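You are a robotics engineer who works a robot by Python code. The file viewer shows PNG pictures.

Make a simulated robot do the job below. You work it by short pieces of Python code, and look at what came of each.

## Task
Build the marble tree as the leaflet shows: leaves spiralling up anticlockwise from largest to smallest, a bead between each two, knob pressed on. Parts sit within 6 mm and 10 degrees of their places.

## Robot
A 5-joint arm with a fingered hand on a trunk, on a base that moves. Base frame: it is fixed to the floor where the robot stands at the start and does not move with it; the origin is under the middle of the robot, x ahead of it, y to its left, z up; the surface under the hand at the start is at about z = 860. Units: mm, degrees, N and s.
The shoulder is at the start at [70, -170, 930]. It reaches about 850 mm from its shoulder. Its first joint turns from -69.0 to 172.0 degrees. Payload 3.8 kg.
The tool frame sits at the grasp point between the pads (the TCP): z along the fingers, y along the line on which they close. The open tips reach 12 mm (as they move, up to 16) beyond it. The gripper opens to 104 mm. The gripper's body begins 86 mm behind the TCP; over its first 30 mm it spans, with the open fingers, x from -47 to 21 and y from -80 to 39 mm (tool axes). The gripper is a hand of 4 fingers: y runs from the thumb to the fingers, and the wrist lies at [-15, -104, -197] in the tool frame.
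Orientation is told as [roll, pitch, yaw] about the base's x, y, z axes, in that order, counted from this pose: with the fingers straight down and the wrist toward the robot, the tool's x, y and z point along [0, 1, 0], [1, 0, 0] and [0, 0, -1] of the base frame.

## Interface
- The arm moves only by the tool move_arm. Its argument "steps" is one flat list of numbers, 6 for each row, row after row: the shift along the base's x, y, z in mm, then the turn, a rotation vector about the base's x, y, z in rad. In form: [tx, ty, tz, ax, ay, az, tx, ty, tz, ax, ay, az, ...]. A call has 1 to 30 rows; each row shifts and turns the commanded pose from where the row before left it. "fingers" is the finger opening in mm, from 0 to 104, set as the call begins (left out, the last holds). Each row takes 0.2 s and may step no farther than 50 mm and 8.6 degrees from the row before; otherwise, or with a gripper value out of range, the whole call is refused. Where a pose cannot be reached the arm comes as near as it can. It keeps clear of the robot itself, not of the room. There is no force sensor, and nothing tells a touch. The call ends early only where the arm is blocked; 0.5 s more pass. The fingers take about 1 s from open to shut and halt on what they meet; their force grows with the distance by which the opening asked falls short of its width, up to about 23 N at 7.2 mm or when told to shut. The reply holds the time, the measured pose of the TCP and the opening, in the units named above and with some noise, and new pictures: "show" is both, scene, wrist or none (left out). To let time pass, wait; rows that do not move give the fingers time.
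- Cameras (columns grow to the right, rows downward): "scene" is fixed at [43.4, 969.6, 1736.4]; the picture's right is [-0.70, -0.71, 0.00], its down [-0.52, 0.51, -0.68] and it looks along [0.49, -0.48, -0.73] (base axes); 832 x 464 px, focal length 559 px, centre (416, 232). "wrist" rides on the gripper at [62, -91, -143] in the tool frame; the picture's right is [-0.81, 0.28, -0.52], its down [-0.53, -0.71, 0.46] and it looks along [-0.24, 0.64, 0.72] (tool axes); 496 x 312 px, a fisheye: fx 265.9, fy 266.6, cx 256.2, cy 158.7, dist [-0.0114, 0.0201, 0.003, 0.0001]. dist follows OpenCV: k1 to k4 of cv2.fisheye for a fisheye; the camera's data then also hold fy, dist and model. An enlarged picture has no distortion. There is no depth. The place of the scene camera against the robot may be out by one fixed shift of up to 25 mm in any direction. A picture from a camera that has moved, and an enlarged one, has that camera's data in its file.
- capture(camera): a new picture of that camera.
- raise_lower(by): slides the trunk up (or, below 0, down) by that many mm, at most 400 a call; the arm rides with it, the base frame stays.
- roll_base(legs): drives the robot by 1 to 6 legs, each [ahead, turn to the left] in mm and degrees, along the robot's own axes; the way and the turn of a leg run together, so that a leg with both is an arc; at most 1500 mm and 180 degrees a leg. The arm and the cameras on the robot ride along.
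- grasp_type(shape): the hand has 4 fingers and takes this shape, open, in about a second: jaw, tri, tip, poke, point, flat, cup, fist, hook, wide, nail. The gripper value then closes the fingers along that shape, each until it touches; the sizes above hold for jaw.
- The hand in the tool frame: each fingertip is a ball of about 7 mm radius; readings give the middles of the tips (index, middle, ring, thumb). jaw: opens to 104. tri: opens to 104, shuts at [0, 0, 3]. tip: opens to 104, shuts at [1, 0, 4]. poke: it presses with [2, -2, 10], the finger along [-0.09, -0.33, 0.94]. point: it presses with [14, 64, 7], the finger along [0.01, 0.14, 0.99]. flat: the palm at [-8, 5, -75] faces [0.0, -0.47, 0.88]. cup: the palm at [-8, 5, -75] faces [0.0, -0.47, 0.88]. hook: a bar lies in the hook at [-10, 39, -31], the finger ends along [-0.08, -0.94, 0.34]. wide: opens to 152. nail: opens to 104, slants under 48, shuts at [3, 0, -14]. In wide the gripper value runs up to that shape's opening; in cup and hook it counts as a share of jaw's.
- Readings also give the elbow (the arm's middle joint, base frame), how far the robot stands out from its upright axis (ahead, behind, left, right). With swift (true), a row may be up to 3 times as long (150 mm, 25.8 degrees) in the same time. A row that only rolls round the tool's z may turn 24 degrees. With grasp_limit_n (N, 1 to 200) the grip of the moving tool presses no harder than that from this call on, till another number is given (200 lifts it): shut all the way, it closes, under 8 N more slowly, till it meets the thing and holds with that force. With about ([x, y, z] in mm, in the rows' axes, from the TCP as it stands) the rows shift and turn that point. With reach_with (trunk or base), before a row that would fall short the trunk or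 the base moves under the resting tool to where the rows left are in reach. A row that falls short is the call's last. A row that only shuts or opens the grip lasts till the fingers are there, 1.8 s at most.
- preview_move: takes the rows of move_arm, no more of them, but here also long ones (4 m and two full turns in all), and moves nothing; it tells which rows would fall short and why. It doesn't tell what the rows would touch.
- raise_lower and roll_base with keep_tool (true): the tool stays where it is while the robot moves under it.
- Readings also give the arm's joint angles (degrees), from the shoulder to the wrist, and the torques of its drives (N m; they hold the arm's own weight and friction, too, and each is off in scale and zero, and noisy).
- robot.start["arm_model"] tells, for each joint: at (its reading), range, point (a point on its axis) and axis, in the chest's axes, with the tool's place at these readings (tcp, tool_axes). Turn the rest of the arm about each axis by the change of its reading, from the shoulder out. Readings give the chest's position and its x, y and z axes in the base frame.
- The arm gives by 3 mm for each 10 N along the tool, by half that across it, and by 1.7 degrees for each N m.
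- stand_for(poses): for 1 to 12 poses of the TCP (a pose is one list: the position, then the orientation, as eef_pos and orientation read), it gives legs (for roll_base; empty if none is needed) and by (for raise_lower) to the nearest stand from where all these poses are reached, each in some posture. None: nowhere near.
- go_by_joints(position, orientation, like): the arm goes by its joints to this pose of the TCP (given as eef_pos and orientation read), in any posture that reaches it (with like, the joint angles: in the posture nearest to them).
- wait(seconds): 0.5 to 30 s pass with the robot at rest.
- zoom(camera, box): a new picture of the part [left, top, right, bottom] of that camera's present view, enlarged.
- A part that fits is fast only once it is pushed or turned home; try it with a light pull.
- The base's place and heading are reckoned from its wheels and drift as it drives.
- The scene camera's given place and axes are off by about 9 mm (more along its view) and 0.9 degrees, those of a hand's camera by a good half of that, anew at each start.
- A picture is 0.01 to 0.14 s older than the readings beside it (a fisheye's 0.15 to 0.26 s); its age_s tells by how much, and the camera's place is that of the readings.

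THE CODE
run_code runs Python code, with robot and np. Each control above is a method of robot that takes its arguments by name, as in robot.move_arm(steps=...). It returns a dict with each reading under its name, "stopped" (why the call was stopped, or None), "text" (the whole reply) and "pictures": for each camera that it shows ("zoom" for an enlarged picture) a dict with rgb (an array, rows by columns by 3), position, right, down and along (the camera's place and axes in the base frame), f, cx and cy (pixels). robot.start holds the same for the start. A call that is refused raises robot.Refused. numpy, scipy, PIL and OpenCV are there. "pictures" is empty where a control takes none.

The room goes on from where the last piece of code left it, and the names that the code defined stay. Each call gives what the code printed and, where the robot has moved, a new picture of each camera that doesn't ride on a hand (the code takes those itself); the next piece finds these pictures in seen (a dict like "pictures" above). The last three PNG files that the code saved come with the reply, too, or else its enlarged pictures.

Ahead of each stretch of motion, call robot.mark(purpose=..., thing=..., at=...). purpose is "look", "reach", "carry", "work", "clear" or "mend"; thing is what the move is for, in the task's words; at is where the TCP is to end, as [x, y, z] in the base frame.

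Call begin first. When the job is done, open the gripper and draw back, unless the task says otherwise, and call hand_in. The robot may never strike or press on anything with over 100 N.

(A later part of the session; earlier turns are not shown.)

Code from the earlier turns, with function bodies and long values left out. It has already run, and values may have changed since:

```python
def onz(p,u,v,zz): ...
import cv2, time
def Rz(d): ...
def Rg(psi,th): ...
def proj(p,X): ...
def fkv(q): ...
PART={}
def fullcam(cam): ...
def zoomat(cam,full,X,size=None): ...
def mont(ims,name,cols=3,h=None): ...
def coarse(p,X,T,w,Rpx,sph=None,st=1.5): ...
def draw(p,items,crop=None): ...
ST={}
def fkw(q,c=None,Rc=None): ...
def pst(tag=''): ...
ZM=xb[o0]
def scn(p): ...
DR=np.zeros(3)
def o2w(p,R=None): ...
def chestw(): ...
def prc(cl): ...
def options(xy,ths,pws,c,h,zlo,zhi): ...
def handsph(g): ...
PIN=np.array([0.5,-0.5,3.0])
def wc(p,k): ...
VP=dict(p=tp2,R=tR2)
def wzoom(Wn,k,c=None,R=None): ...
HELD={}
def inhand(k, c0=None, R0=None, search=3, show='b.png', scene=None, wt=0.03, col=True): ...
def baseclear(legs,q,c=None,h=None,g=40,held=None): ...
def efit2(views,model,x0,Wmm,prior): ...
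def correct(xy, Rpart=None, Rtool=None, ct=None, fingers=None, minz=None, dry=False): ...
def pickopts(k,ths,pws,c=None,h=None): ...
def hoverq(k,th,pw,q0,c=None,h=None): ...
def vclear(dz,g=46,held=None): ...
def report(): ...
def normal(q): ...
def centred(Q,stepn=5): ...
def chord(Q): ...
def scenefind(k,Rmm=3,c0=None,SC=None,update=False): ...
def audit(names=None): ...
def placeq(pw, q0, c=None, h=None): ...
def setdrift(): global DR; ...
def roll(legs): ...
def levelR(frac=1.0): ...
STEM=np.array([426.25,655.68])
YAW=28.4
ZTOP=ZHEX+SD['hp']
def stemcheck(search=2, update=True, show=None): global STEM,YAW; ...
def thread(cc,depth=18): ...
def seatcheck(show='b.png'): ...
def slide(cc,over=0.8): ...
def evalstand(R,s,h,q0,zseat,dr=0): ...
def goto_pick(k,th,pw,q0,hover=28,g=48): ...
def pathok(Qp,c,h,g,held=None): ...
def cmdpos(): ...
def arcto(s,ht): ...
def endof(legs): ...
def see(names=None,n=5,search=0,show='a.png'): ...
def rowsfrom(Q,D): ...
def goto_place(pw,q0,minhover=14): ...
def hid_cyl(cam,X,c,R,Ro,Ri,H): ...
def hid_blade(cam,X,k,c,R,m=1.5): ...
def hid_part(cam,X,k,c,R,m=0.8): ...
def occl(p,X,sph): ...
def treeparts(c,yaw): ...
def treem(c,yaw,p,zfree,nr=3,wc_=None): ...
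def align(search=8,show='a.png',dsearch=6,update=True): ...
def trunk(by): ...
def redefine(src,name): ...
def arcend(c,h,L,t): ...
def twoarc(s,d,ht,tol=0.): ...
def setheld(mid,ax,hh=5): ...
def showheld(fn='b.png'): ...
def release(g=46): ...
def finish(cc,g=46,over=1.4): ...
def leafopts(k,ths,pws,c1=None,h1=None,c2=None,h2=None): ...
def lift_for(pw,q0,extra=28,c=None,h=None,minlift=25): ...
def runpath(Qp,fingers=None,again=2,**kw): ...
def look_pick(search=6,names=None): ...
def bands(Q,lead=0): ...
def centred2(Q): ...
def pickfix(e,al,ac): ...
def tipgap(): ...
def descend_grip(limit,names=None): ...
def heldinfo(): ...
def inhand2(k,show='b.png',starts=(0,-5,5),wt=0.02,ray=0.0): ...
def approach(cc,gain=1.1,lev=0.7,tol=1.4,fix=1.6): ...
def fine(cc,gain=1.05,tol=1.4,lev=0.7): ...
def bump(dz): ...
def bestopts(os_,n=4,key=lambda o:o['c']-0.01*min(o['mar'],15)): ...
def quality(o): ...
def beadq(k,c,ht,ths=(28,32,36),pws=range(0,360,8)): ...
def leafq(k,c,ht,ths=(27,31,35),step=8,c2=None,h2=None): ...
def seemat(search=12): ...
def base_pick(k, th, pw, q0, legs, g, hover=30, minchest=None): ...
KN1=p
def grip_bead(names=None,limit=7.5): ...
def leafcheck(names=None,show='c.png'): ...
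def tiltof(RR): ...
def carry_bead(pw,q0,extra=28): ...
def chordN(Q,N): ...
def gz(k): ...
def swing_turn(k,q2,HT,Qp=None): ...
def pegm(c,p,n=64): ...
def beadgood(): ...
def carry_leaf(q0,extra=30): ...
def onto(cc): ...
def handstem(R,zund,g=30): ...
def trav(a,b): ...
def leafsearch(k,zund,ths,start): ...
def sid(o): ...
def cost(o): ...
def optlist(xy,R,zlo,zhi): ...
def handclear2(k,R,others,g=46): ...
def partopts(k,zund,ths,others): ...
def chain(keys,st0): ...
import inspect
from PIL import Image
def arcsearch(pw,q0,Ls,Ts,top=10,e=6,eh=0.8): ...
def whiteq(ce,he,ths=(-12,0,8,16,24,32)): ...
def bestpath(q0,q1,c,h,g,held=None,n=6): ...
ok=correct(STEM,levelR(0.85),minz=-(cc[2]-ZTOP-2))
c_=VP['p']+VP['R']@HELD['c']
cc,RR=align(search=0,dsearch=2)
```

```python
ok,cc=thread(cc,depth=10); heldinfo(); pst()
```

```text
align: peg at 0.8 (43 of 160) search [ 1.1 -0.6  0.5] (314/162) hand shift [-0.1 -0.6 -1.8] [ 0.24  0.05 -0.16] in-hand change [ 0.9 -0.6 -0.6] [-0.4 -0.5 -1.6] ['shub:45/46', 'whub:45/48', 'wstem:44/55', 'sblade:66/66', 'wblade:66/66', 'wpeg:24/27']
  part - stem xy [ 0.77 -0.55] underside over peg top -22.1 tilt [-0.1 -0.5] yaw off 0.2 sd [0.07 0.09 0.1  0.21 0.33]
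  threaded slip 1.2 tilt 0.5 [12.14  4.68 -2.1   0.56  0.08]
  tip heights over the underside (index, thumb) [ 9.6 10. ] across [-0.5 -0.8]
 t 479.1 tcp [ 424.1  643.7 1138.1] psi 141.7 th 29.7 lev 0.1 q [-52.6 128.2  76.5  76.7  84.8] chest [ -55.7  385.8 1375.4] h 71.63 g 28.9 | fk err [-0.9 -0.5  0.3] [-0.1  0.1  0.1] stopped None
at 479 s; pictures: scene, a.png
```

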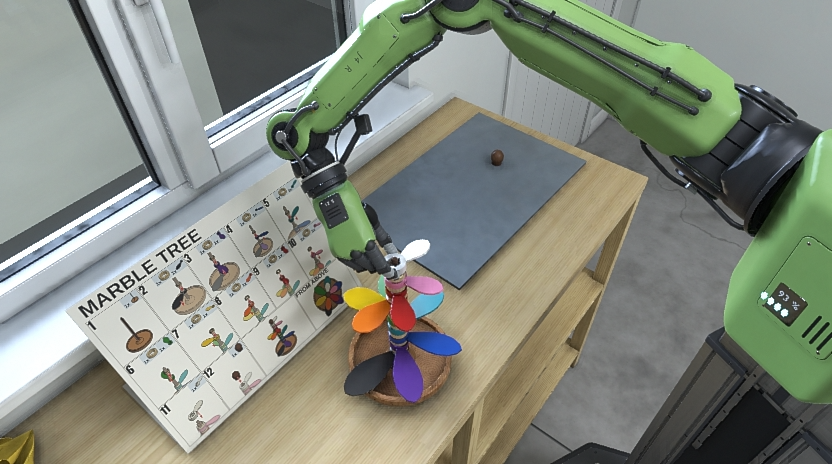

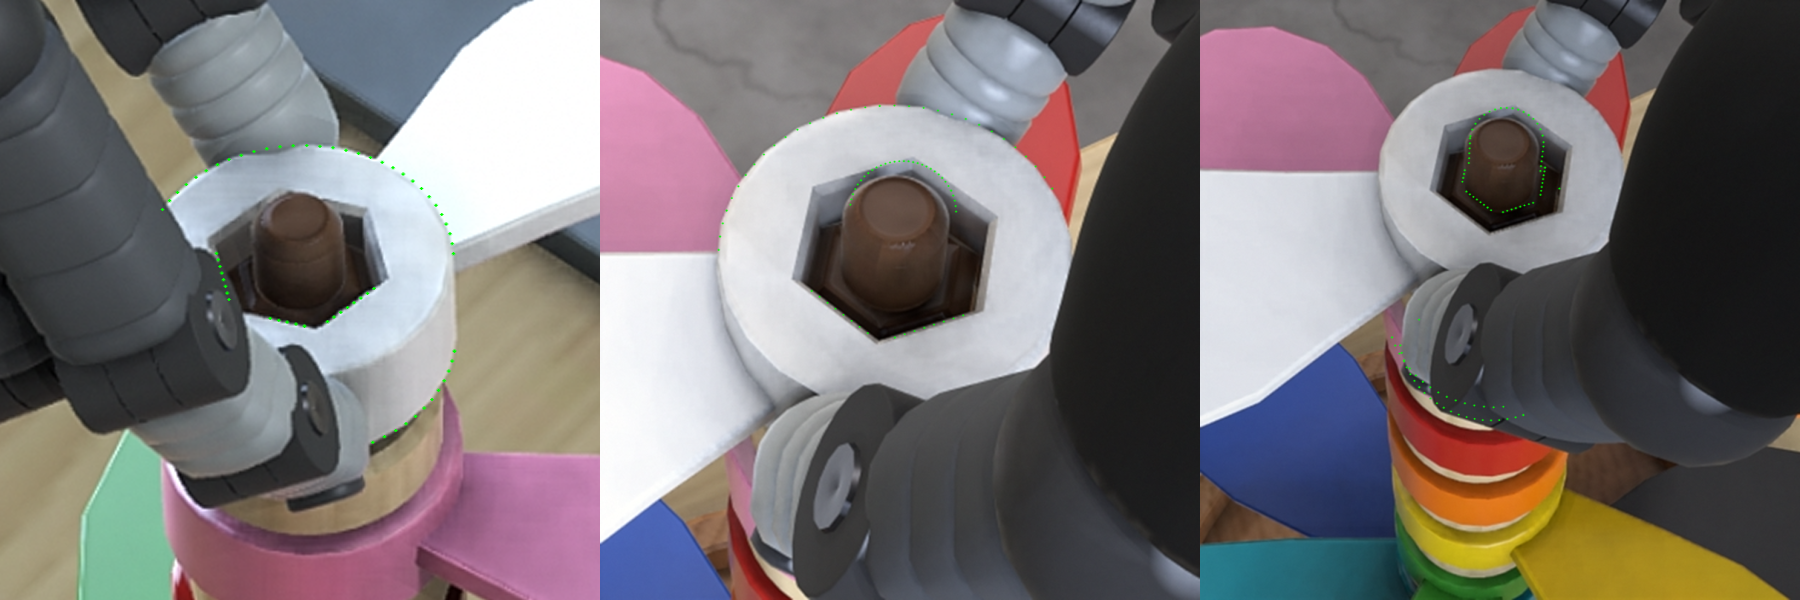

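```python
print(finish(cc,46,over=2.0)); pst()
```

```text
{'table': (253, 1.0), 'wall': (183, 1.0), 'parts': (593, 1.0), 'stem': (4, 0.0), 'tree': (2, 1.0)}
  slid [ 424.5  643.8 1131.4] [12.46  4.83 -2.35  0.38  0.02] 28.0
  gap over seat 0.77 [0.04 0.02] ['s:48/49']
  gap over seat 0.89 [0.05 0.02] ['s:47/53']
  stem moved by [ 0.02 -0.14 -3.82] ['s:78/91']
  stem updated
  stack top 1136.5
True
 t 481.1 tcp [ 424.6  643.2 1130.5] psi 141.7 th 29.6 lev -0.1 q [-53.  128.2  76.6  76.3  84.6] chest [ -56.6  384.8 1371.2] h 71.63 g 46.2 | fk err [0.7 0.9 0.5] [ 0.  -0.   0.1] stopped None
at 481 s; pictures: scene, b.png
```

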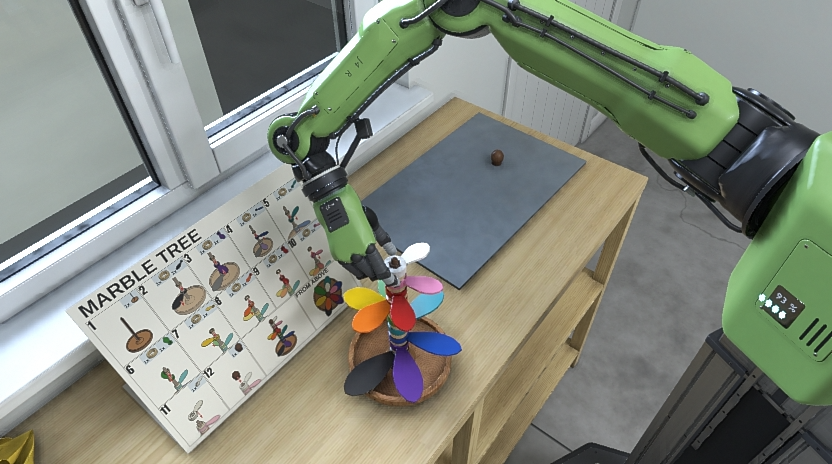

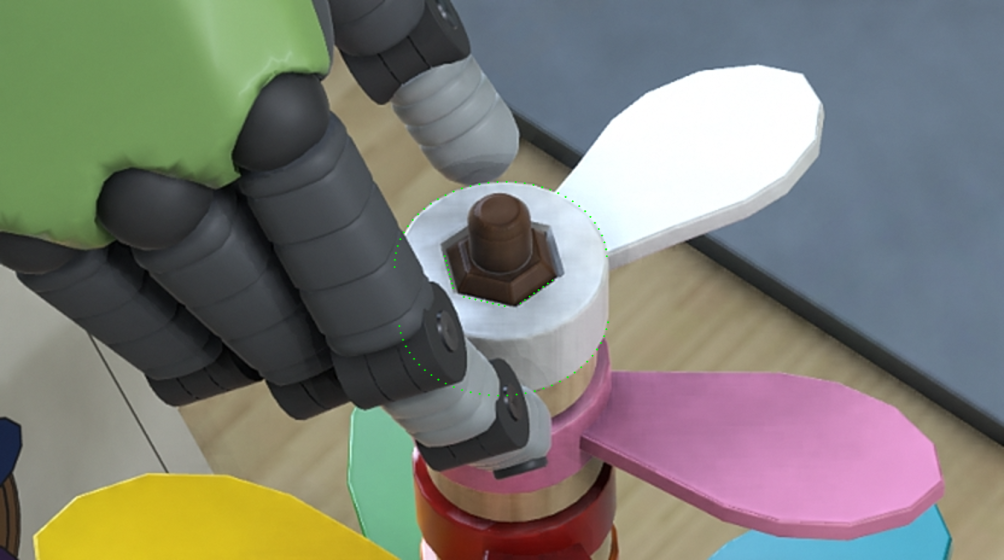

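```python
print(YAW); YAW=YAW+3.82; STEM=STEM+np.array([0.03,-0.05]); print(YAW,STEM)
print({k_:v for k_,v in PART['knob'].items() if k_!='pic' and not isinstance(v,dict)})
SC=scn(fullcam('scene')); ks=scn(zoomat('scene',SC,np.r_[PART['knob']['p'],ZM+20],60))
Image.fromarray(ks['rgb']).save('a.png'); Image.fromarray(KN1['rgb']).save('b.png'); print({k_:v for k_,v in KN1.items() if k_ in ('position','along','f','cx','cy')})
lf=robot.zoom(camera='scene',box=[215,360,275,415])['pictures']['zoom']; Image.fromarray(lf['rgb']).save('c.png')
```

```text
24.57612874913621
28.39612874913621 [425.8459986  655.60150002]
{'p': array([655.27364199, 104.73829235]), 'r': 17, 'top': np.float64(908.8776609016174), 'off': 0}
{'position': array([ 630.64855536,  258.82758329, 1071.16084678]), 'along': array([ 0.03976027, -0.66281808, -0.74772409]), 'f': 1152.5, 'cx': 327.8, 'cy': 227.3}
at 481 s; pictures: a.png, b.png, c.png
```

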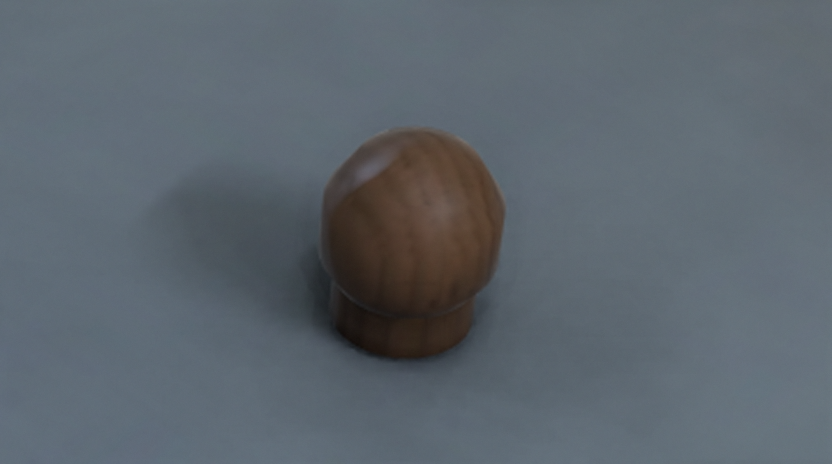

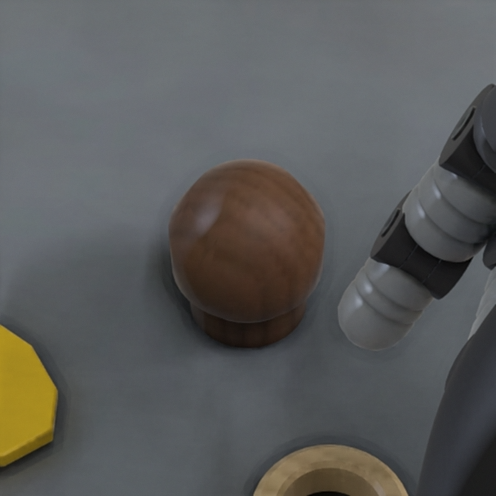

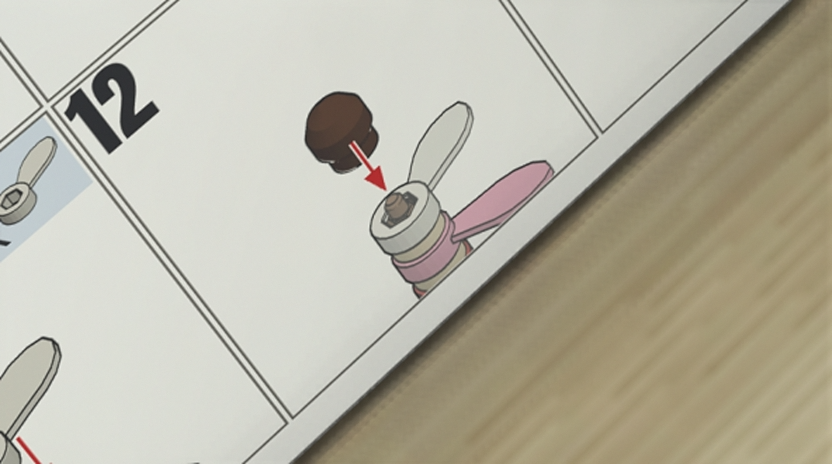

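```python
KP=dict(r0=13.,ball=np.array([[13.,12],[16.,18],[17.,27],[13.,35],[6.,39.5]]))
src='''
def knobm(c,R,p,P=None,n=72):
    P=P or KP; a=R[:,2]; cam=p['position']; mid=c+a*24; v=mid-cam; dist=np.linalg.norm(v); v=v/dist
    e1=np.cross(a,v); e1/=np.linalg.norm(e1); e2=np.cross(v,e1); an=(np.arange(n)+.5)*2*np.pi/n
    U=np.outer(np.cos(an),e1)+np.outer(np.sin(an),e2); dl=np.arcsin(17/dist); N=U*np.cos(dl)-v*np.sin(dl)
    na=N@a; Np=N-np.outer(na,a); nl=np.linalg.norm(Np,axis=1); Bl=P['ball']
    sup=na[:,None]*Bl[:,1]+nl[:,None]*Bl[:,0]; i=sup.argmax(1)
    Xb=c+np.outer(Bl[i,1],a)+Np/nl[:,None]*Bl[i,0][:,None]; Tb=np.cross(N,v); Tb/=np.linalg.norm(Tb,axis=1)[:,None]
    # collar: bottom rim and both sides
    V=cam-c; Vp=V-a*(V@a); dh=np.linalg.norm(Vp); f=Vp/dh; s=np.cross(a,f); amax=np.arccos(P['r0']/dh); t=np.linspace(-amax,amax,40)
    Dc=np.outer(np.cos(t),f)+np.outer(np.sin(t),s); Xc=c+Dc*P['r0']; Tc=np.cross(a,Dc)
    zs=np.linspace(1.5,Bl[0,1]-1,6); Xs=np.vstack([c+Dc[j]*P['r0']+np.outer(zs,a) for j in (0,-1)]); Ts=np.vstack([np.tile(-a,(6,1)),np.tile(a,(6,1))])
    Xo=np.vstack([Xc,Xs]); To=np.vstack([Tc,Ts])
    hid=(((Xo-cam)@N.T)<((Xb-cam)*N).sum(1)[None]+0.7).all(1)
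    # the ball's outline in front of the collar is a weak edge
    d=Xb-cam; d/=np.linalg.norm(d,axis=1)[:,None]; front=(np.abs((Xb-c)@s)<P['r0'])&(na<0)
    return np.vstack([Xb,Xo]),np.vstack([Tb,To]),np.r_[np.where(front,0.,1.),np.where(hid,0,1.2)]
'''
redefine(src,'knobm')
v1=wc(ks,None); v1['tag']='s'; v2=wc(KN1,None); v2['tag']='w'
c0=np.r_[PART['knob']['p'],ZM]
def kp(x): return dict(r0=13+x[4],ball=KP0['ball']+x[5:15].reshape(5,2))
KP0=dict(r0=13.,ball=KP['ball'].copy())
def mod(x,p): return knobm(c0+np.r_[x[:2] if p['tag']=='s' else x[2:4],0],np.eye(3),p,kp(x))
x0=np.zeros(15)
for j,v in enumerate((v1,v2)):
    X,T,w=mod(x0,v); s_=v['f']/((c0-v['position'])@v['along']); d=coarse(v,X,T,w,5*s_,None,st=1.5); x0[2*j:2*j+2]=(onz(v,*(proj(v,c0)[0]+d),ZM)-c0)[:2]
print(x0[:4])
x,info,sd=efit2([(v1,None),(v2,None)],mod,x0,(2.5,2,1.5,1,.7,.5),lambda x:np.r_[(x[:4]-x0[:4])*.02,x[4:]*.03])
print(x[:4].round(2),kp(x),info)
mont([draw(v1,[mod(x,v1)],170),draw(v2,[mod(x,v2)],170)],'a.png',2)
```

```text
[ 2.03064586 -1.34821109  1.5386653  -1.09967158]
[ 1.77 -0.95  1.21 -0.93] {'r0': np.float64(12.728820962903635), 'ball': array([[13.        , 12.00016255],
       [15.97004708, 13.97837995],
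       [16.00346662, 24.07347455],
       [12.95599392, 30.21466765],
       [11.40217383, 32.82668488]])} ['s:88/92', 'w:89/89']
at 481 s; pictures: a.png
```

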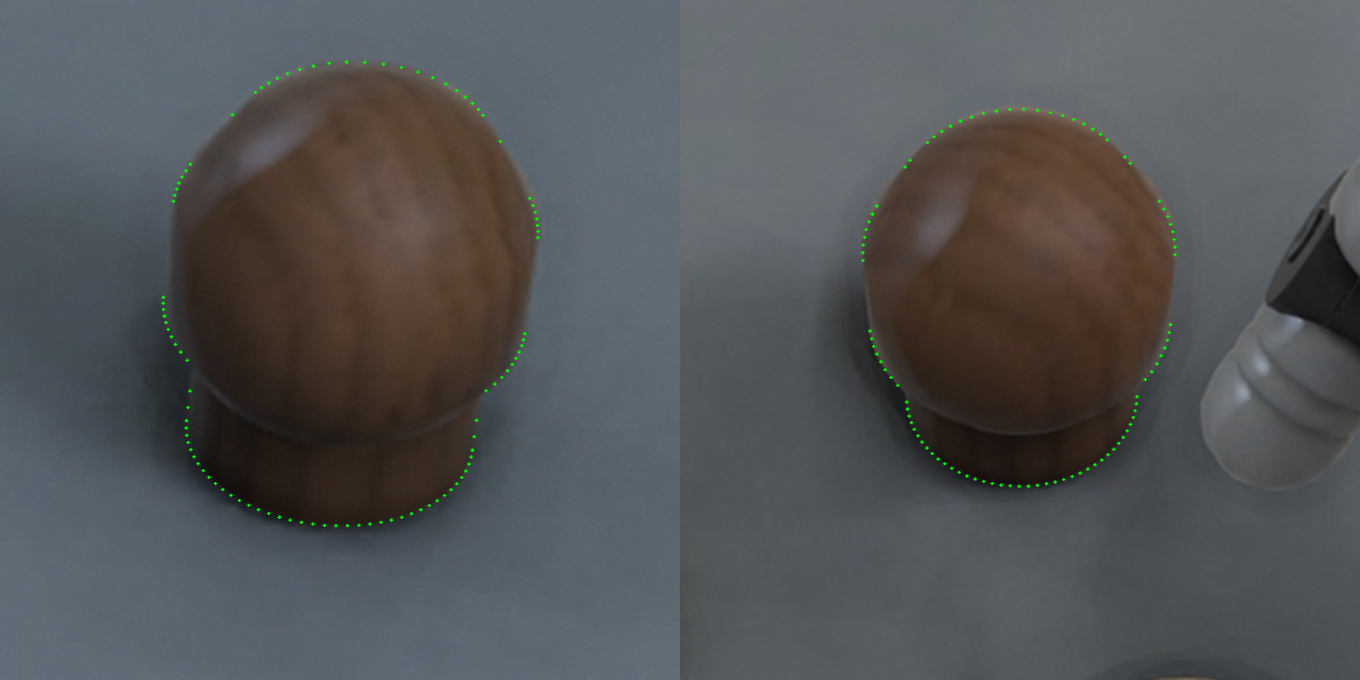

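```python
KP=dict(r0=12.8,ball=np.array([[13.,11.5],[16.,14.],[16.,24.05],[11.4,32.8],[5.,35.3]]))
s_=inspect.getsource(knobm)
s_=s_.replace("    return np.vstack([Xb,Xo]),np.vstack([Tb,To]),np.r_[np.where(front,0.,1.),np.where(hid,0,1.2)]\n",
'''    Xl=[];Tl=[];wl=[]
    for j in (1,2):
        (ra,za),(rb,zb)=Bl[j],Bl[j+1]; ct=(ra-(ra-rb)/(zb-za)*(V@a-za))/dh; tt=np.arccos(np.clip(ct,-1,1)); u=np.linspace(.15,.85,6)
        for sg in (1,-1):
            D=f*np.cos(tt)+sg*s*np.sin(tt); A_,B_=c+D*ra+a*za,c+D*rb+a*zb
            Xl.append(A_+np.outer(u,B_-A_)); Tl.append(np.tile(sg*(B_-A_)/np.linalg.norm(B_-A_),(6,1))); wl.append(np.full(6,1.*(abs(ct)<.95)))
    return np.vstack([Xb,Xo]+Xl),np.vstack([Tb,To]+Tl),np.concatenate([np.where(front,0.,1.),np.where(hid,0,1.2)]+wl)
''').replace("mid=c+a*24","mid=c+a*20").replace("np.arcsin(17/dist)","np.arcsin(16/dist)")
redefine(s_,'knobm')
KP0=dict(r0=13.,ball=KP['ball'].copy()); x0=np.r_[x[:4],np.zeros(11)]
x,info,sd=efit2([(v1,None),(v2,None)],mod,x0,(1,.7,.5),lambda x:np.r_[(x[:4]-x0[:4])*.02,x[4:]*.1]); print(x[:4].round(2),kp(x),info)
mont([draw(v1,[mod(x,v1)],170),draw(v2,[mod(x,v2)],170)],'a.png',2)
KP=kp(x); PART['knob']['p']=c0[:2]+(x[:2]+x[2:4])/2; print(PART['knob']['p'])
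redefine("def pmodel(k,c,R,p): return leafm(k,c,R,p) if k in ORDER else knobm(c,R,p) if k=='knob' else ring('bead',c,R,p)\n",'pmodel')
redefine(inspect.getsource(gz).replace("else 24)","else 20.5)"),'gz')
c,h=chestw()
for T in (0,-3,-6,-9,-12):
    print('turn',T)
    for th in (0,7,14):
        P=[o for o in pickopts('knob',(th,),range(-24,90,6),c,h+T) if o['z']>1150]; P.sort(key=quality)
        Q_=[]
        for pw in range(100,230,4):
            R=Rg(pw,th); t=np.r_[STEM,ZTOP+20.5]-R@PIN
            for o in options(t[:2],[th],[pw],c,h+T,t[2]-20,t[2]+22):
                if o['mar']>5 and t[2]-o['dz']>1150: Q_.append(dict(o,z=t[2]-o['dz']))
        Q_.sort(key=quality)
        print('  th',th,'pick',[(o['pw'],o['q'].round().tolist(),round(o['z']),round(quality(o),2)) for o in P[:1]],'place',[(o['pw'],o['q'].round().tolist(),round(o['z']),round(quality(o),2)) for o in Q_[:2]])
```

```text
[ 1.76 -0.95  1.22 -0.91] {'r0': np.float64(12.720306828655305), 'ball': array([[13.        , 11.49999852],
       [15.89227123, 13.79881771],
       [15.9546417 , 24.4095305 ],
       [11.56037687, 32.68077126],
       [ 5.        , 35.3       ]])} ['s:110/115', 'w:114/114']
[656.76366163 103.80808699]
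turn 0
  th 0 pick [(6, [-45.0, 55.0, 20.0, 28.0, 107.0], 1409, 1.05)] place []
  th 7 pick [(-6, [-44.0, 54.0, 18.0, 27.0, 120.0], 1412, 1.06)] place []
  th 14 pick [(-18, [-40.0, 52.0, 14.0, 26.0, 129.0], 1421, 1.04)] place []
turn -3
  th 0 pick [(0, [-49.0, 58.0, 32.0, 16.0, 114.0], 1415, 1.01)] place []
  th 7 pick [(-6, [-46.0, 56.0, 26.0, 22.0, 120.0], 1414, 1.03)] place []
  th 14 pick [(-12, [-40.0, 54.0, 18.0, 28.0, 124.0], 1413, 1.03)] place [(144, [-52.0, 129.0, 88.0, 56.0, 72.0], 1459, 1.02), (148, [-53.0, 130.0, 87.0, 59.0, 70.0], 1455, 1.07)]
turn -6
  th 0 pick [(6, [-49.0, 60.0, 34.0, 19.0, 108.0], 1408, 0.96)] place [(156, [-49.0, 131.0, 94.0, 48.0, 55.0], 1459, 1.05), (160, [-50.0, 132.0, 93.0, 51.0, 52.0], 1455, 1.11)]
  th 7 pick [(-6, [-48.0, 59.0, 33.0, 17.0, 121.0], 1411, 0.99)] place [(136, [-47.0, 127.0, 96.0, 43.0, 74.0], 1458, 1.01), (140, [-47.0, 129.0, 95.0, 46.0, 72.0], 1451, 1.06)]
  th 14 pick [(-12, [-42.0, 56.0, 26.0, 23.0, 124.0], 1415, 1.02)] place [(120, [-46.0, 124.0, 97.0, 39.0, 89.0], 1456, 1.02), (124, [-46.0, 125.0, 95.0, 43.0, 87.0], 1447, 1.07)]
turn -9
  th 0 pick [(6, [-51.0, 63.0, 41.0, 15.0, 110.0], 1401, 0.9)] place [(124, [-43.0, 126.0, 106.0, 24.0, 78.0], 1459, 0.98), (128, [-43.0, 127.0, 105.0, 28.0, 76.0], 1452, 1.03)]
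  th 7 pick [(-6, [-50.0, 62.0, 40.0, 13.0, 122.0], 1404, 0.93)] place [(112, [-43.0, 125.0, 106.0, 24.0, 91.0], 1457, 0.98), (116, [-43.0, 126.0, 104.0, 28.0, 89.0], 1449, 1.03)]
  th 14 pick [(-12, [-44.0, 59.0, 33.0, 18.0, 125.0], 1411, 0.99)] place [(100, [-43.0, 122.0, 105.0, 22.0, 103.0], 1456, 0.98), (104, [-42.0, 123.0, 104.0, 27.0, 101.0], 1447, 1.04)]
turn -12
  th 0 pick [(6, [-52.0, 67.0, 46.0, 12.0, 111.0], 1392, 0.86)] place [(100, [-41.0, 128.0, 116.0, 4.0, 99.0], 1448, 0.89), (104, [-40.0, 129.0, 114.0, 8.0, 96.0], 1443, 0.95)]
  th 7 pick [(-6, [-52.0, 66.0, 46.0, 10.0, 124.0], 1395, 0.88)] place [(100, [-39.0, 128.0, 111.0, 15.0, 103.0], 1431, 1.05), (104, [-38.0, 129.0, 109.0, 19.0, 101.0], 1422, 1.13)]
  th 14 pick [(-18, [-48.0, 63.0, 45.0, 7.0, 133.0], 1407, 0.93)] place [(100, [-37.0, 128.0, 106.0, 27.0, 109.0], 1402, 1.33), (104, [-35.0, 129.0, 104.0, 32.0, 107.0], 1386, 1.52)]
at 481 s; pictures: a.png
```

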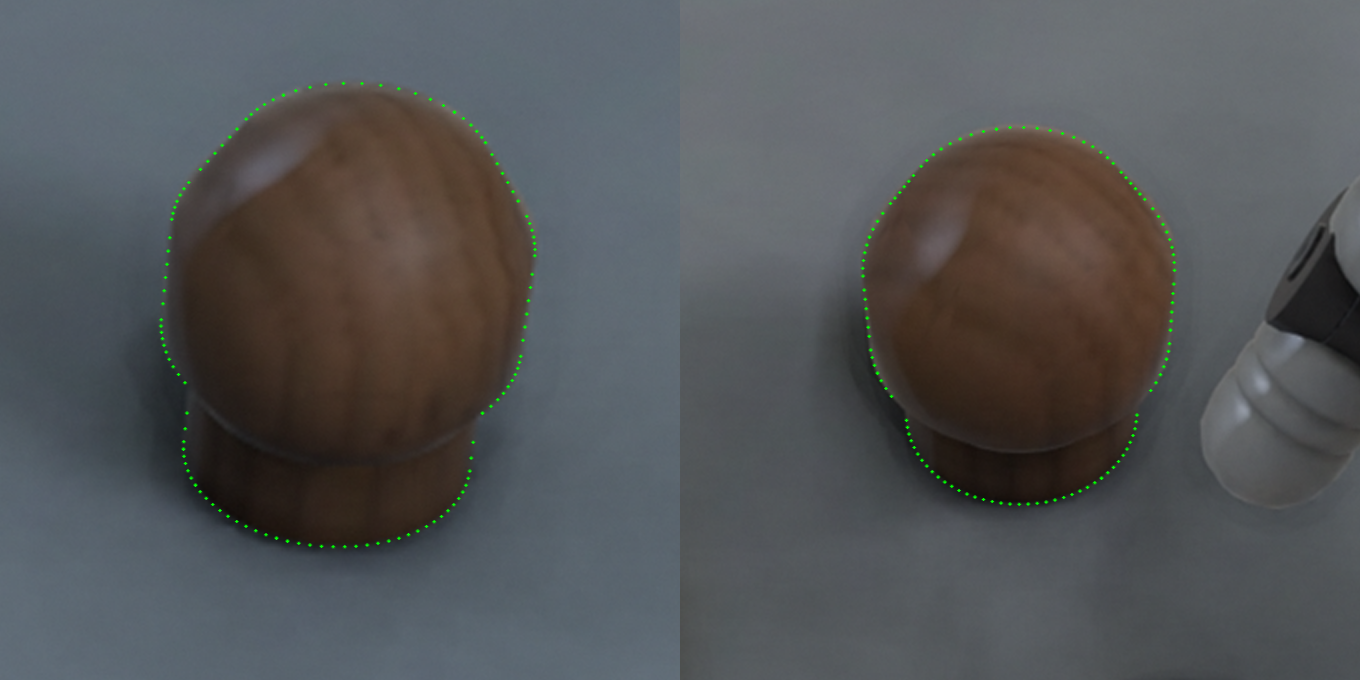

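```python
for T in (-10,-12,-14):
    print('turn',T)
    for th in (0,4):
        P=[o for o in pickopts('knob',(th,),range(-24,90,6),c,h+T) if o['z']>1150]; P.sort(key=quality)
        Q_=[]
        for pw in range(40,140,6):
            R=Rg(pw,th); t=np.r_[STEM,ZTOP+20.5]-R@PIN
            for o in options(t[:2],[th],[pw],c,h+T,t[2]-20,t[2]+18):
                if o['mar']>5 and t[2]-o['dz']>1150: Q_.append(dict(o,z=t[2]-o['dz']))
        print('  th',th,'pick',[(o['pw'],o['q'].round().tolist(),round(o['z']),round(quality(o),2)) for o in P[:4]])
        print('       place',[(o['pw'],o['q'].round().tolist(),round(o['z']),round(quality(o),2)) for o in Q_[:6]])
print(handsph(32)[:16].round())
```

```text
turn -10
  th 0 pick [(6, [-51.0, 65.0, 43.0, 14.0, 110.0], 1398, 0.88), (12, [-50.0, 64.0, 39.0, 20.0, 104.0], 1394, 0.9), (18, [-49.0, 64.0, 35.0, 27.0, 99.0], 1386, 0.93), (0, [-54.0, 66.0, 47.0, 7.0, 117.0], 1398, 0.96)]
       place [(112, [-43.0, 125.0, 111.0, 14.0, 87.0], 1462, 0.91), (118, [-42.0, 126.0, 109.0, 20.0, 84.0], 1453, 0.98), (124, [-41.0, 128.0, 107.0, 26.0, 80.0], 1442, 1.07), (130, [-41.0, 129.0, 104.0, 32.0, 77.0], 1429, 1.18), (136, [-40.0, 131.0, 102.0, 38.0, 74.0], 1414, 1.35)]
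  th 4 pick [(0, [-51.0, 64.0, 42.0, 14.0, 117.0], 1399, 0.89), (6, [-49.0, 64.0, 38.0, 21.0, 111.0], 1394, 0.92), (12, [-48.0, 64.0, 34.0, 27.0, 106.0], 1384, 0.95), (-6, [-54.0, 65.0, 46.0, 7.0, 124.0], 1399, 0.95)]
       place [(106, [-43.0, 125.0, 110.0, 14.0, 94.0], 1461, 0.92), (112, [-42.0, 126.0, 108.0, 20.0, 90.0], 1451, 0.99), (118, [-41.0, 128.0, 106.0, 26.0, 87.0], 1439, 1.08), (124, [-40.0, 129.0, 104.0, 32.0, 84.0], 1425, 1.21), (130, [-39.0, 131.0, 102.0, 39.0, 81.0], 1408, 1.4), (136, [-38.0, 133.0, 99.0, 45.0, 78.0], 1388, 1.79)]
turn -12
  th 0 pick [(6, [-52.0, 67.0, 46.0, 12.0, 111.0], 1392, 0.86), (12, [-51.0, 66.0, 43.0, 18.0, 105.0], 1389, 0.87), (18, [-50.0, 66.0, 39.0, 25.0, 100.0], 1381, 0.9), (24, [-49.0, 67.0, 36.0, 31.0, 95.0], 1371, 0.93)]
       place [(88, [-42.0, 129.0, 120.0, -8.0, 108.0], 1461, 0.75), (94, [-41.0, 129.0, 118.0, -2.0, 103.0], 1455, 0.82), (100, [-41.0, 128.0, 116.0, 4.0, 99.0], 1448, 0.89), (106, [-40.0, 129.0, 114.0, 10.0, 94.0], 1439, 0.98), (112, [-39.0, 130.0, 111.0, 17.0, 91.0], 1429, 1.08), (118, [-38.0, 131.0, 109.0, 23.0, 87.0], 1415, 1.21)]
  th 4 pick [(0, [-52.0, 66.0, 46.0, 12.0, 118.0], 1392, 0.86), (6, [-50.0, 66.0, 42.0, 18.0, 112.0], 1388, 0.88), (12, [-49.0, 66.0, 38.0, 25.0, 106.0], 1380, 0.91), (18, [-49.0, 67.0, 35.0, 32.0, 102.0], 1369, 0.95)]
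       place [(82, [-43.0, 128.0, 119.0, -9.0, 114.0], 1463, 0.75), (88, [-42.0, 128.0, 117.0, -2.0, 109.0], 1457, 0.82), (94, [-41.0, 128.0, 115.0, 4.0, 105.0], 1449, 0.89), (100, [-40.0, 128.0, 113.0, 10.0, 101.0], 1440, 0.97), (106, [-39.0, 129.0, 111.0, 17.0, 97.0], 1428, 1.08), (112, [-38.0, 130.0, 109.0, 23.0, 94.0], 1414, 1.22)]
turn -14
  th 0 pick [(12, [-52.0, 69.0, 46.0, 16.0, 106.0], 1382, 0.83), (6, [-54.0, 70.0, 50.0, 10.0, 112.0], 1385, 0.84), (18, [-51.0, 69.0, 43.0, 23.0, 101.0], 1376, 0.86), (24, [-50.0, 69.0, 40.0, 29.0, 96.0], 1366, 0.9)]
       place [(70, [-45.0, 139.0, 125.0, -24.0, 130.0], 1460, 1.02), (76, [-43.0, 137.0, 124.0, -18.0, 123.0], 1450, 0.83), (82, [-41.0, 135.0, 122.0, -12.0, 117.0], 1442, 0.75), (88, [-39.0, 134.0, 120.0, -6.0, 112.0], 1434, 0.84), (94, [-38.0, 133.0, 118.0, 1.0, 107.0], 1425, 0.94), (100, [-36.0, 133.0, 116.0, 7.0, 103.0], 1414, 1.06)]
  th 4 pick [(0, [-53.0, 69.0, 49.0, 10.0, 119.0], 1385, 0.84), (6, [-51.0, 68.0, 46.0, 16.0, 113.0], 1382, 0.84), (12, [-50.0, 68.0, 42.0, 23.0, 107.0], 1375, 0.88), (18, [-50.0, 69.0, 39.0, 29.0, 103.0], 1364, 0.92)]
       place [(64, [-46.0, 138.0, 125.0, -24.0, 136.0], 1463, 0.92), (70, [-43.0, 136.0, 123.0, -18.0, 129.0], 1453, 0.74), (76, [-41.0, 134.0, 122.0, -12.0, 123.0], 1445, 0.75), (82, [-40.0, 133.0, 120.0, -6.0, 118.0], 1436, 0.83), (88, [-38.0, 132.0, 118.0, 0.0, 113.0], 1427, 0.93), (94, [-37.0, 132.0, 116.0, 7.0, 109.0], 1416, 1.04)]
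[[  0. -23.   3.   7.]
 [  0. -27. -16.  11.]
 [  0. -34. -38.  12.]
 [  3. -30. -60.  17.]
 [  3. -26. -82.  18.]
 [  1.  23.   3.   7.]
 [  2.  31. -11.  10.]
 [  4.  42. -32.  11.]
 [  6.  38. -58.  11.]
 [  8.  30. -80.  14.]
 [-10.  12. -25.   8.]
 [-28.   9. -33.   8.]
 [-11.  36. -30.   9.]
 [-29.  33. -38.   9.]
 [ -9.  -4. -45.   7.]
 [-25.  -7. -53.   7.]]
at 481 s; pictures: none, as the robot has not moved
```

```python
k='knob'; legs=[[0,-13.2]]; ce,he=endof(legs)
q1,zc=hoverq(k,0,12,np.array([-52,69,46,16,106.]),ce,he); c,h=chestw(); zfree=c[2]+(ZTOP+36-VP['p'][2]); print(q1.round(1),zc,zfree)
cl=baseclear(legs,ST['q'],np.r_[c[:2],zfree],h,g=46); prc(cl); cv_=vclear(zfree-c[2],46)
if min(cl['wall'].min(),cl['stem'].min())>20 and cl['base'].min()>45 and cl['tree'].min()>20:
    robot.mark(purpose="reach",thing="knob",at=[*PART[k]['p'].round().tolist(),round(gz(k))])
    trunk(zfree-c[2]); r=roll(legs); pst()
    q1,zc=hoverq(k,0,12,q1); c,h=chestw(); print(q1.round(1),'hover',c[2]-zc)
    Qb=bestpath(ST['q'],q1,c,h,50,n=4); p_=fkv(Qb[::12])[0]; print((p_@Rz(h).T+c).round())
```

```text
[-51.2  67.8  44.8  16.9 105.5] 1384.7265860220855 1423.8050909744306
{'table': (304, 0.0), 'wall': (178, 1.0), 'parts': (497, 1.0), 'stem': (25, 0.22), 'tree': (37, 0.11), 'base': (67, 0.0)}
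{'table': (252, 0.0), 'wall': (183, 0.0), 'parts': (587, 0.0), 'stem': (7, 0.0), 'tree': (3, 0.0)}
  rolled: asked s,d,h 398 6 58.8 odometry 398 6 59.2
 t 484.2 tcp [ 468.7  531.8 1182.2] psi 128.9 th 29.8 lev 0.1 q [-52.5 128.2  76.4  77.   85. ] chest [ -56.5  385.9 1419.8] h 58.85 g 46.3 | fk err [-0.7  0.5 -1.3] [ 0.  -0.   0.1] stopped None
[-51.   67.3  43.8  17.6 105.3] hover 34.00204324723768
[(17, 548), (17, 550), (17, 550), (17, 551)]
{'table': (48, 1.0), 'wall': (149, 0.96), 'parts': (14, 1.0), 'stem': (77, 0.0), 'tree': (48, 0.02)}
[[ 476.  544. 1184.]
 [ 496.  517. 1156.]
 [ 515.  486. 1129.]
 [ 533.  452. 1103.]
 [ 550.  418. 1078.]
 [ 568.  383. 1055.]
 [ 584.  347. 1034.]
 [ 598.  309. 1013.]
 [ 611.  270.  993.]
 [ 623.  231.  975.]
 [ 636.  193.  959.]
 [ 648.  156.  945.]
 [ 656.  119.  932.]]
at 484 s; pictures: scene
```

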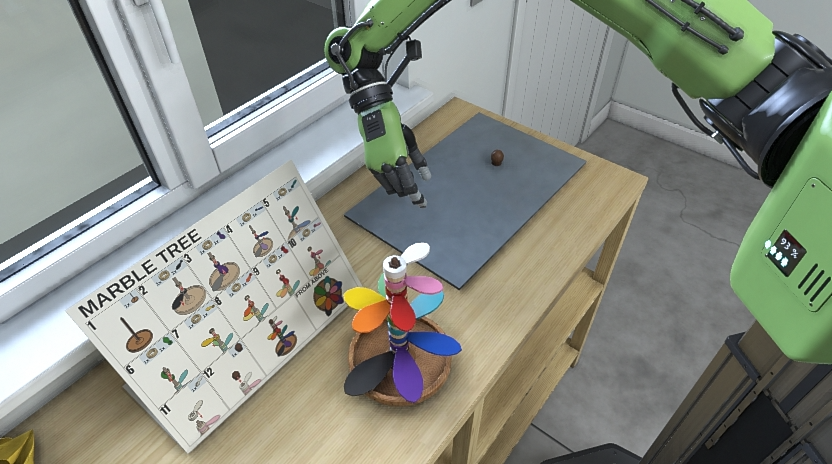

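```python
ok=runpath(Qb,fingers=50); pst()
s_=inspect.getsource(wzoom).replace("c+[0,0,7]+","c+[0,0,18 if k=='knob' else 7]+"); redefine(s_,'wzoom')
if ok:
    leafcheck(show='c.png')
    e,al,ac=look_pick(search=14,names=['knob'])
```

```text
moved 18 rows [-0.2  0.2 -0.2] ['mean 0.3 slope 1.0 sd 0.8 chord -0.28 Nz -0.4'] q err [-0.2  0.1 -0.   0.1  0. ]
 t 488.1 tcp [648.4  88.8 925.9] psi 11.8 th 0.0 lev -0.3 q [-51.2  67.4  43.8  17.7 105.3] chest [ -56.4  385.6 1419.8] h 58.85 g 49.1 | fk err [-0.2  0.1 -1.1] [0.1 0.2 0. ] stopped None
  black   underside 899.8 dz -0.5 roll -3.2 droop -0.6 yaw off 0.0 ['black:61/66'] sd [0.5 1.2 0.4 0.1]
  purple  underside 924.6 dz -0.8 roll -0.4 droop -0.6 yaw off -0.8 ['purple:67/70'] sd [0.9 0.9 0.5 0.1]
  blue    underside 949.3 dz 0.3 roll -1.4 droop -3.2 yaw off -3.2 ['blue:66/70'] sd [0.4 0.3 0.5 0.3]
  teal    underside 975.0 dz -1.8 roll -0.1 droop -0.1 yaw off 0.5 ['teal:44/44'] sd [0.6 0.4 0.6 0.1]
  green   underside 1000.7 dz -0.6 roll -6.7 droop 1.2 yaw off -0.0 ['green:18/19'] sd [2.9 4.5 1.7 0.4]
  yellow  underside 1024.8 dz -3.0 roll -1.0 droop 0.2 yaw off -0.7 ['yellow:52/53'] sd [0.7 0.9 0.5 0.3]
  orange  underside 1049.2 dz -1.7 roll -0.7 droop -0.7 yaw off 0.2 ['orange:55/60'] sd [0.9 0.9 0.8 0.2]
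  red     underside 1073.0 dz -1.5 roll 0.1 droop -0.2 yaw off -1.0 ['red:58/58'] sd [1.  1.2 0.9 0.1]
  pink    underside 1097.4 dz -0.5 roll 0.7 droop -0.7 yaw off -0.9 ['pink:66/66'] sd [0.4 0.4 0.5 0.5]
  white   underside 1122.2 dz -0.5 roll 0.4 droop 2.2 yaw off 0.9 ['white:66/66'] sd [0.5 0.4 0.5 0.2]
  see shift [-0.01  4.31  0.06] [ 0.18 -0.02  0.  ] ['knob:71/78'] sd [0.52 0.25 0.67] spread 0.0
  drift [10.07 11.22  0.57] base s,d,h 399 5 59.4 residual [-0.3  0.5  0.1]
  target vs map [ 0.1 -0.  -0.1] on mat [-0. -0.] yaw 0.0 {'n': 78, 'inl': 0.96, 'med': 0.054}
  pinch - part [-0.05  3.51 34.14] along closing line 0.6 across 3.4 level -0.2
at 488 s; pictures: scene, c.png, a.png, b.png
```

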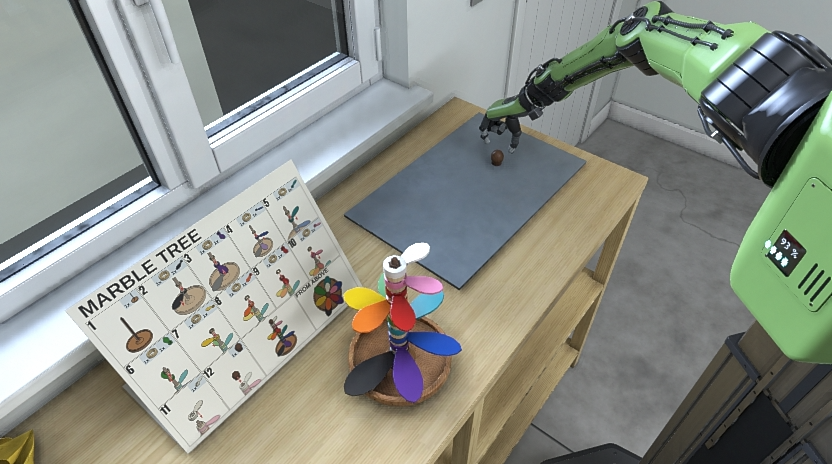

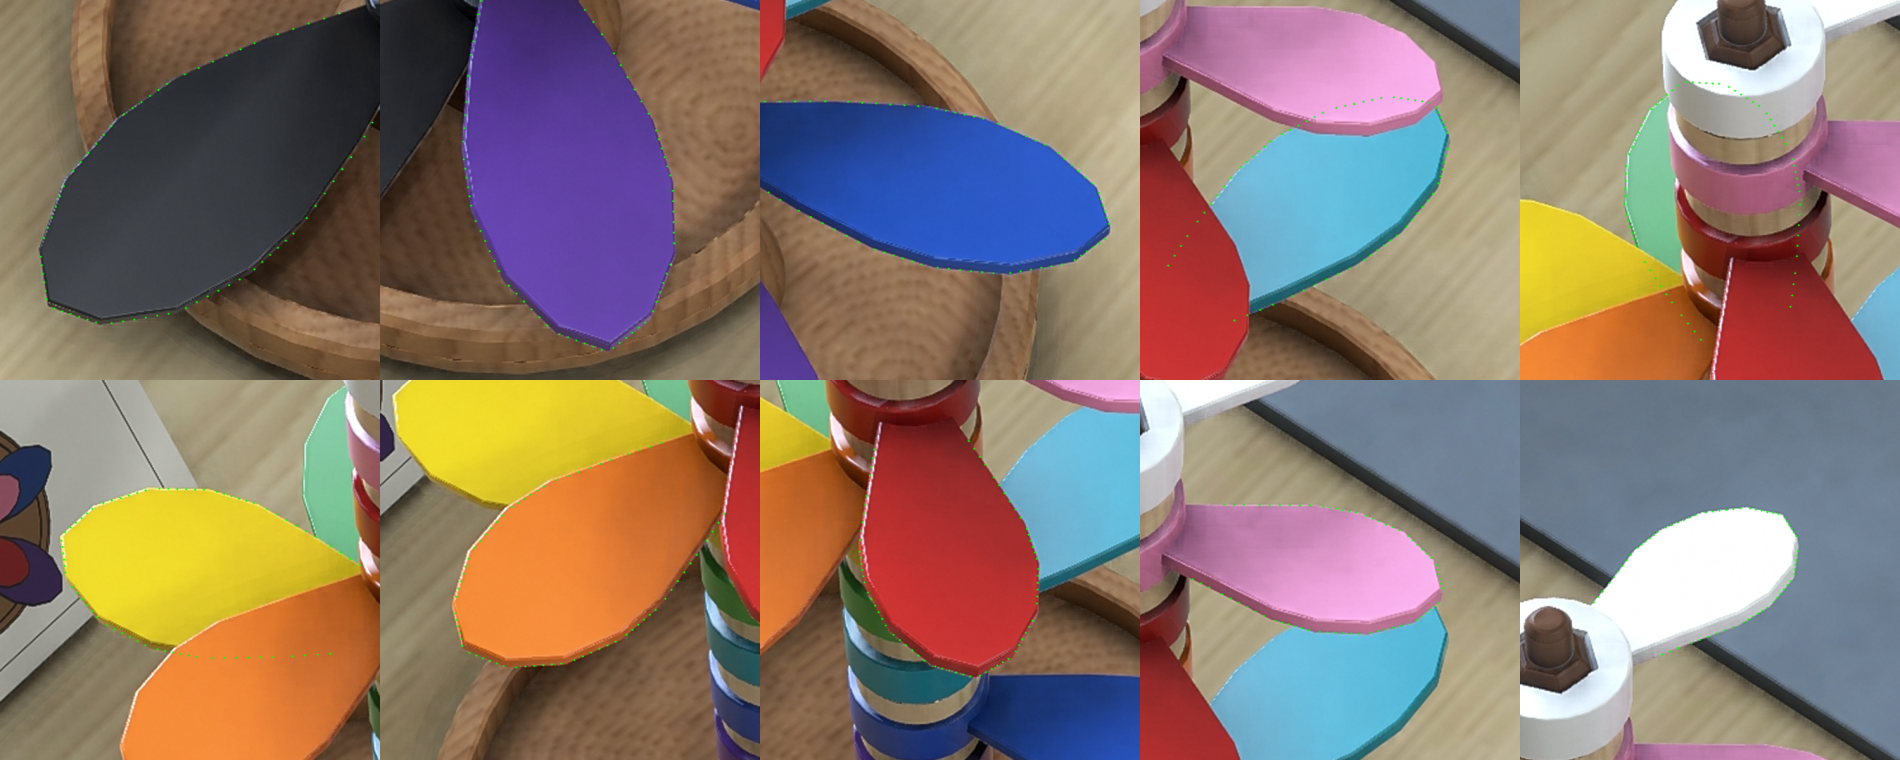

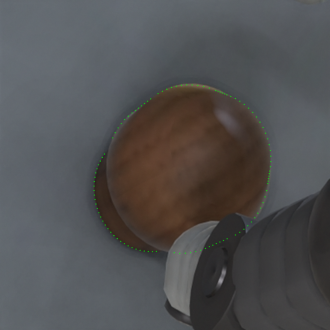

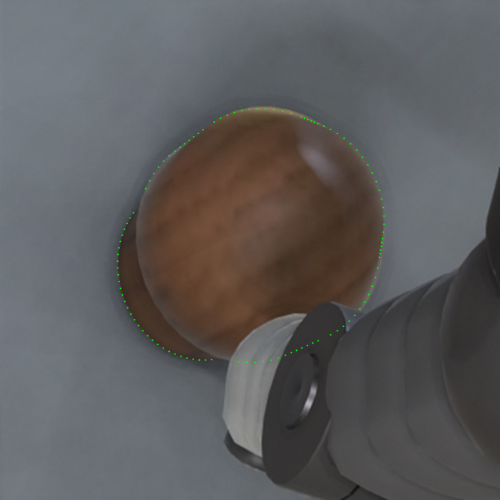

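```python
s_=inspect.getsource(inhand)
s_=s_.replace("lf=k in ORDER\n","lf=k in ORDER; mz=19 if k=='knob' else 7\n").replace("c+R@[0,0,7],76)","c+R@[0,0,mz],88 if k=='knob' else 76)").replace("ring(kind(k),c,R,vs[0])","partedges(k,c,R,vs[0],'hub')").replace("ring(kind(k),cc,RR,p)","partedges(k,cc,RR,p,'hub')").replace("c+R@[0,0,7]+x[:3]-A@R@[0,0,7]","c+R@[0,0,mz]+x[:3]-A@R@[0,0,mz]").replace("[0,0,7 if lf else 5]","[0,0,7 if lf else 19 if k=='knob' else 5]")
redefine(s_,'inhand')
y=VP['R'][:,1]; xl=np.array([-y[1],y[0]])
ok=correct(PART['knob']['p']+0.5*xl,Rtool=VP['R'],ct=PIN,minz=-14)
see(['knob'],search=2,show=None); e,al,ac=report()
if ok and abs(ac-0.5)<1.3 and abs(al)<3:
    trunk(-e[2]-0.3); see(['knob'],search=2); e,al,ac=report(); pst()
```

```text
correct by [-0.06 -3.02] [0. 0. 0.] dz 1.0 q [-51.1  67.3  43.1  18.3 105.2] margin 14.9
  moved 1 rows [0. 0. 0.] [] q err [ 0.  -0.  -0.   0.1 -0.1]
  see shift [ 0.79 -2.83 -1.33] [ 0.13 -0.03 -0.  ] ['knob:84/93'] sd [0.43 0.23 0.53] spread 0.0
  pinch - part [ 0.74 -2.35 33.76] along closing line 0.1 across -2.5 level -0.1
at 489 s; pictures: scene, 9293_zoom.png
```

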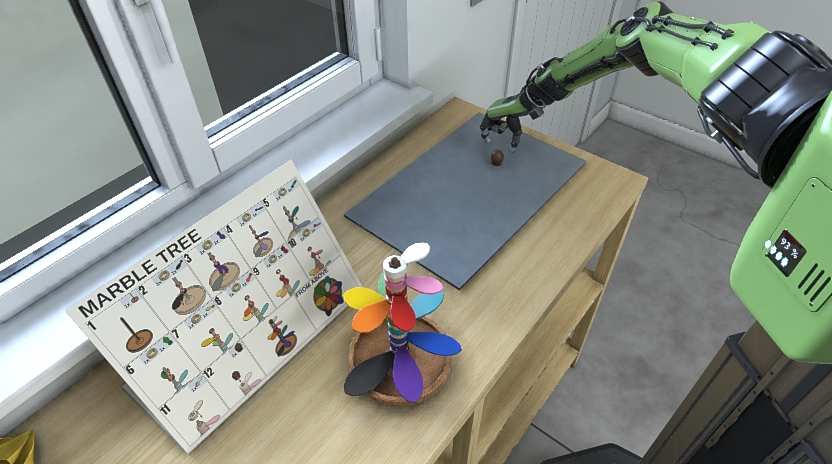

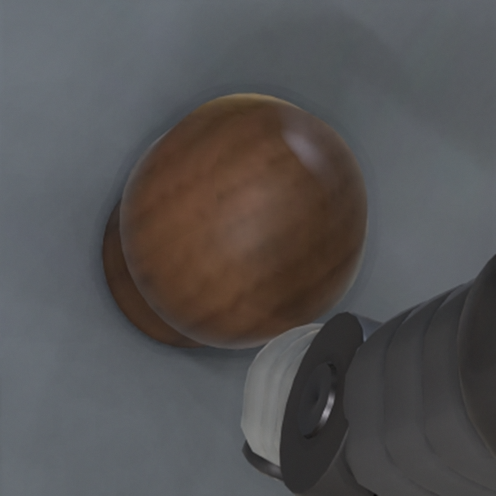

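```python
W_=robot.capture(camera='wrist'); print({k_:v for k_,v in W_['pictures']['wrist'].items() if k_!='rgb'}.get('age_s'), W_['text'][:300])
see(['knob'],search=2); e,al,ac=report(); pst()
print(o2w(ST['p']), o2w(fkw(ST['q'])[0]), VP['p'])
```

```text
0.227 taken
  see shift [ 0.1   0.01 -0.13] [ 0.13 -0.03 -0.  ] ['knob:86/93'] sd [0.43 0.23 0.52] spread 0.0
  pinch - part [ 0.84 -2.33 33.62] along closing line 0.2 across -2.5 level -0.1
 t 488.7 tcp [648.1  86.4 927.9] psi 11.9 th -0.1 lev -0.2 q [-51.1  67.3  43.1  18.4 105.1] chest [ -56.3  385.6 1419.8] h 58.85 g 49.1 | fk err [-0.6  0.6 -0.1] [-0.   0.1  0. ] stopped None
[657.28369515 104.05526756 927.9       ] [657.89703539 103.46309527 928.02392288] [658.22376552 101.07617116 926.0002488 ]
at 489 s; pictures: a.png
```

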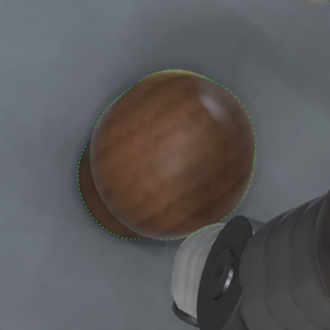

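```python
ok=correct(PART['knob']['p']+0.4*xl,Rtool=VP['R'],ct=PIN,minz=-14)
see(['knob'],search=2,show=None); e,al,ac=report()
if ok and abs(ac-0.4)<1.5 and abs(al)<3:
    trunk(-e[2]-0.3); see(['knob'],search=2); e,al,ac=report(); pst()
```

```text
correct by [-0.92  2.73] [ 0. -0. -0.] dz -2.1 q [-51.   67.2  43.8  17.7 105. ] margin 15.0
  moved 1 rows [0. 0. 0.] [] q err [ 0.  -0.   0.  -0.  -0.1]
  see shift [ 0.12 -0.72 -0.27] [ 0.13 -0.04 -0.  ] ['knob:79/88'] sd [0.44 0.23 0.53] spread 0.0
  pinch - part [ 0.03 -0.23 31.26] along closing line -0.1 across -0.2 level -0.1
  see shift [ 0.5  -0.29 -0.83] [0.02 0.03 0.  ] ['knob:70/72'] sd [0.46 0.14 0.72] spread 0.0
  pinch - part [ 0.55 -0.52 -1.13] along closing line 0.4 across -0.6 level 0.1
 t 490.5 tcp [646.9  88.3 894.6] psi 11.8 th -0.2 lev 0.1 q [-50.7  66.9  43.7  17.6 104.6] chest [ -56.4  385.5 1389.8] h 58.85 g 49.1 | fk err [-0.3 -0.1 -0. ] [-0.1 -0.1 -0. ] stopped None
at 490 s; pictures: scene, a.png
```

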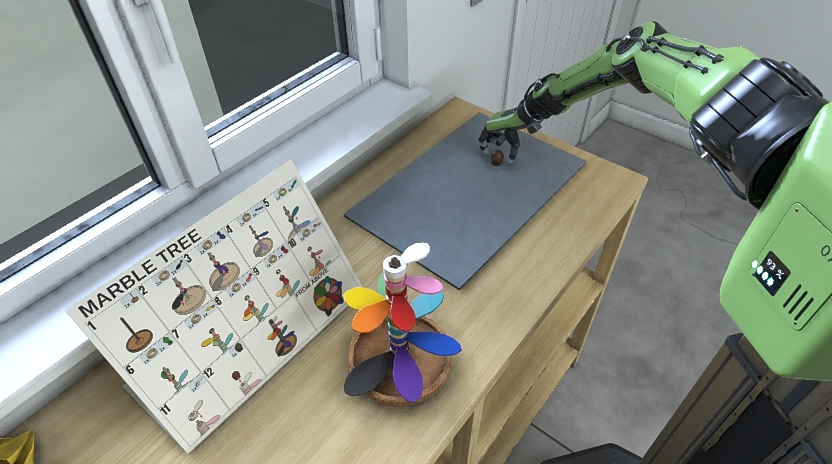

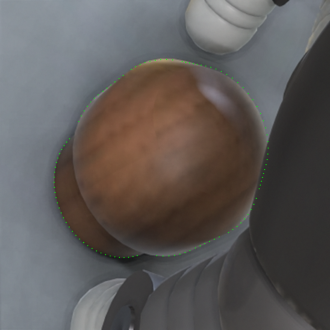

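```python
SC=scn(fullcam('scene')); v=scn(zoomat('scene',SC,np.r_[PART['knob']['p'],ZM+22],80)); im=cv2.resize(np.ascontiguousarray(v['rgb']),None,fx=1.5,fy=1.5,interpolation=cv2.INTER_CUBIC)
ray=np.array([62,-91,-146.])/183
for off_,col in ((0,(0,255,0)),(3.7,(255,0,0))):
    p_=VP['p']+VP['R']@ray*off_
    for t_ in ST['tips'][[0,3]]:
        X=p_+VP['R']@t_; u=proj(v,X)[0]*1.5; r_=7*1.5*v['f']/((X-v['position'])@v['along']); cv2.circle(im,(int(u[0]),int(u[1])),int(r_),col,1,cv2.LINE_AA)
Image.fromarray(im).save('a.png'); print(ST['tips'])
```

```text
[[ -0.1  31.6   3.3]
 [ -7.2  -3.5 -47.6]
 [-25.1  -6.9 -56.2]
 [  0.2 -32.6   2.6]]
at 490 s; pictures: a.png
```

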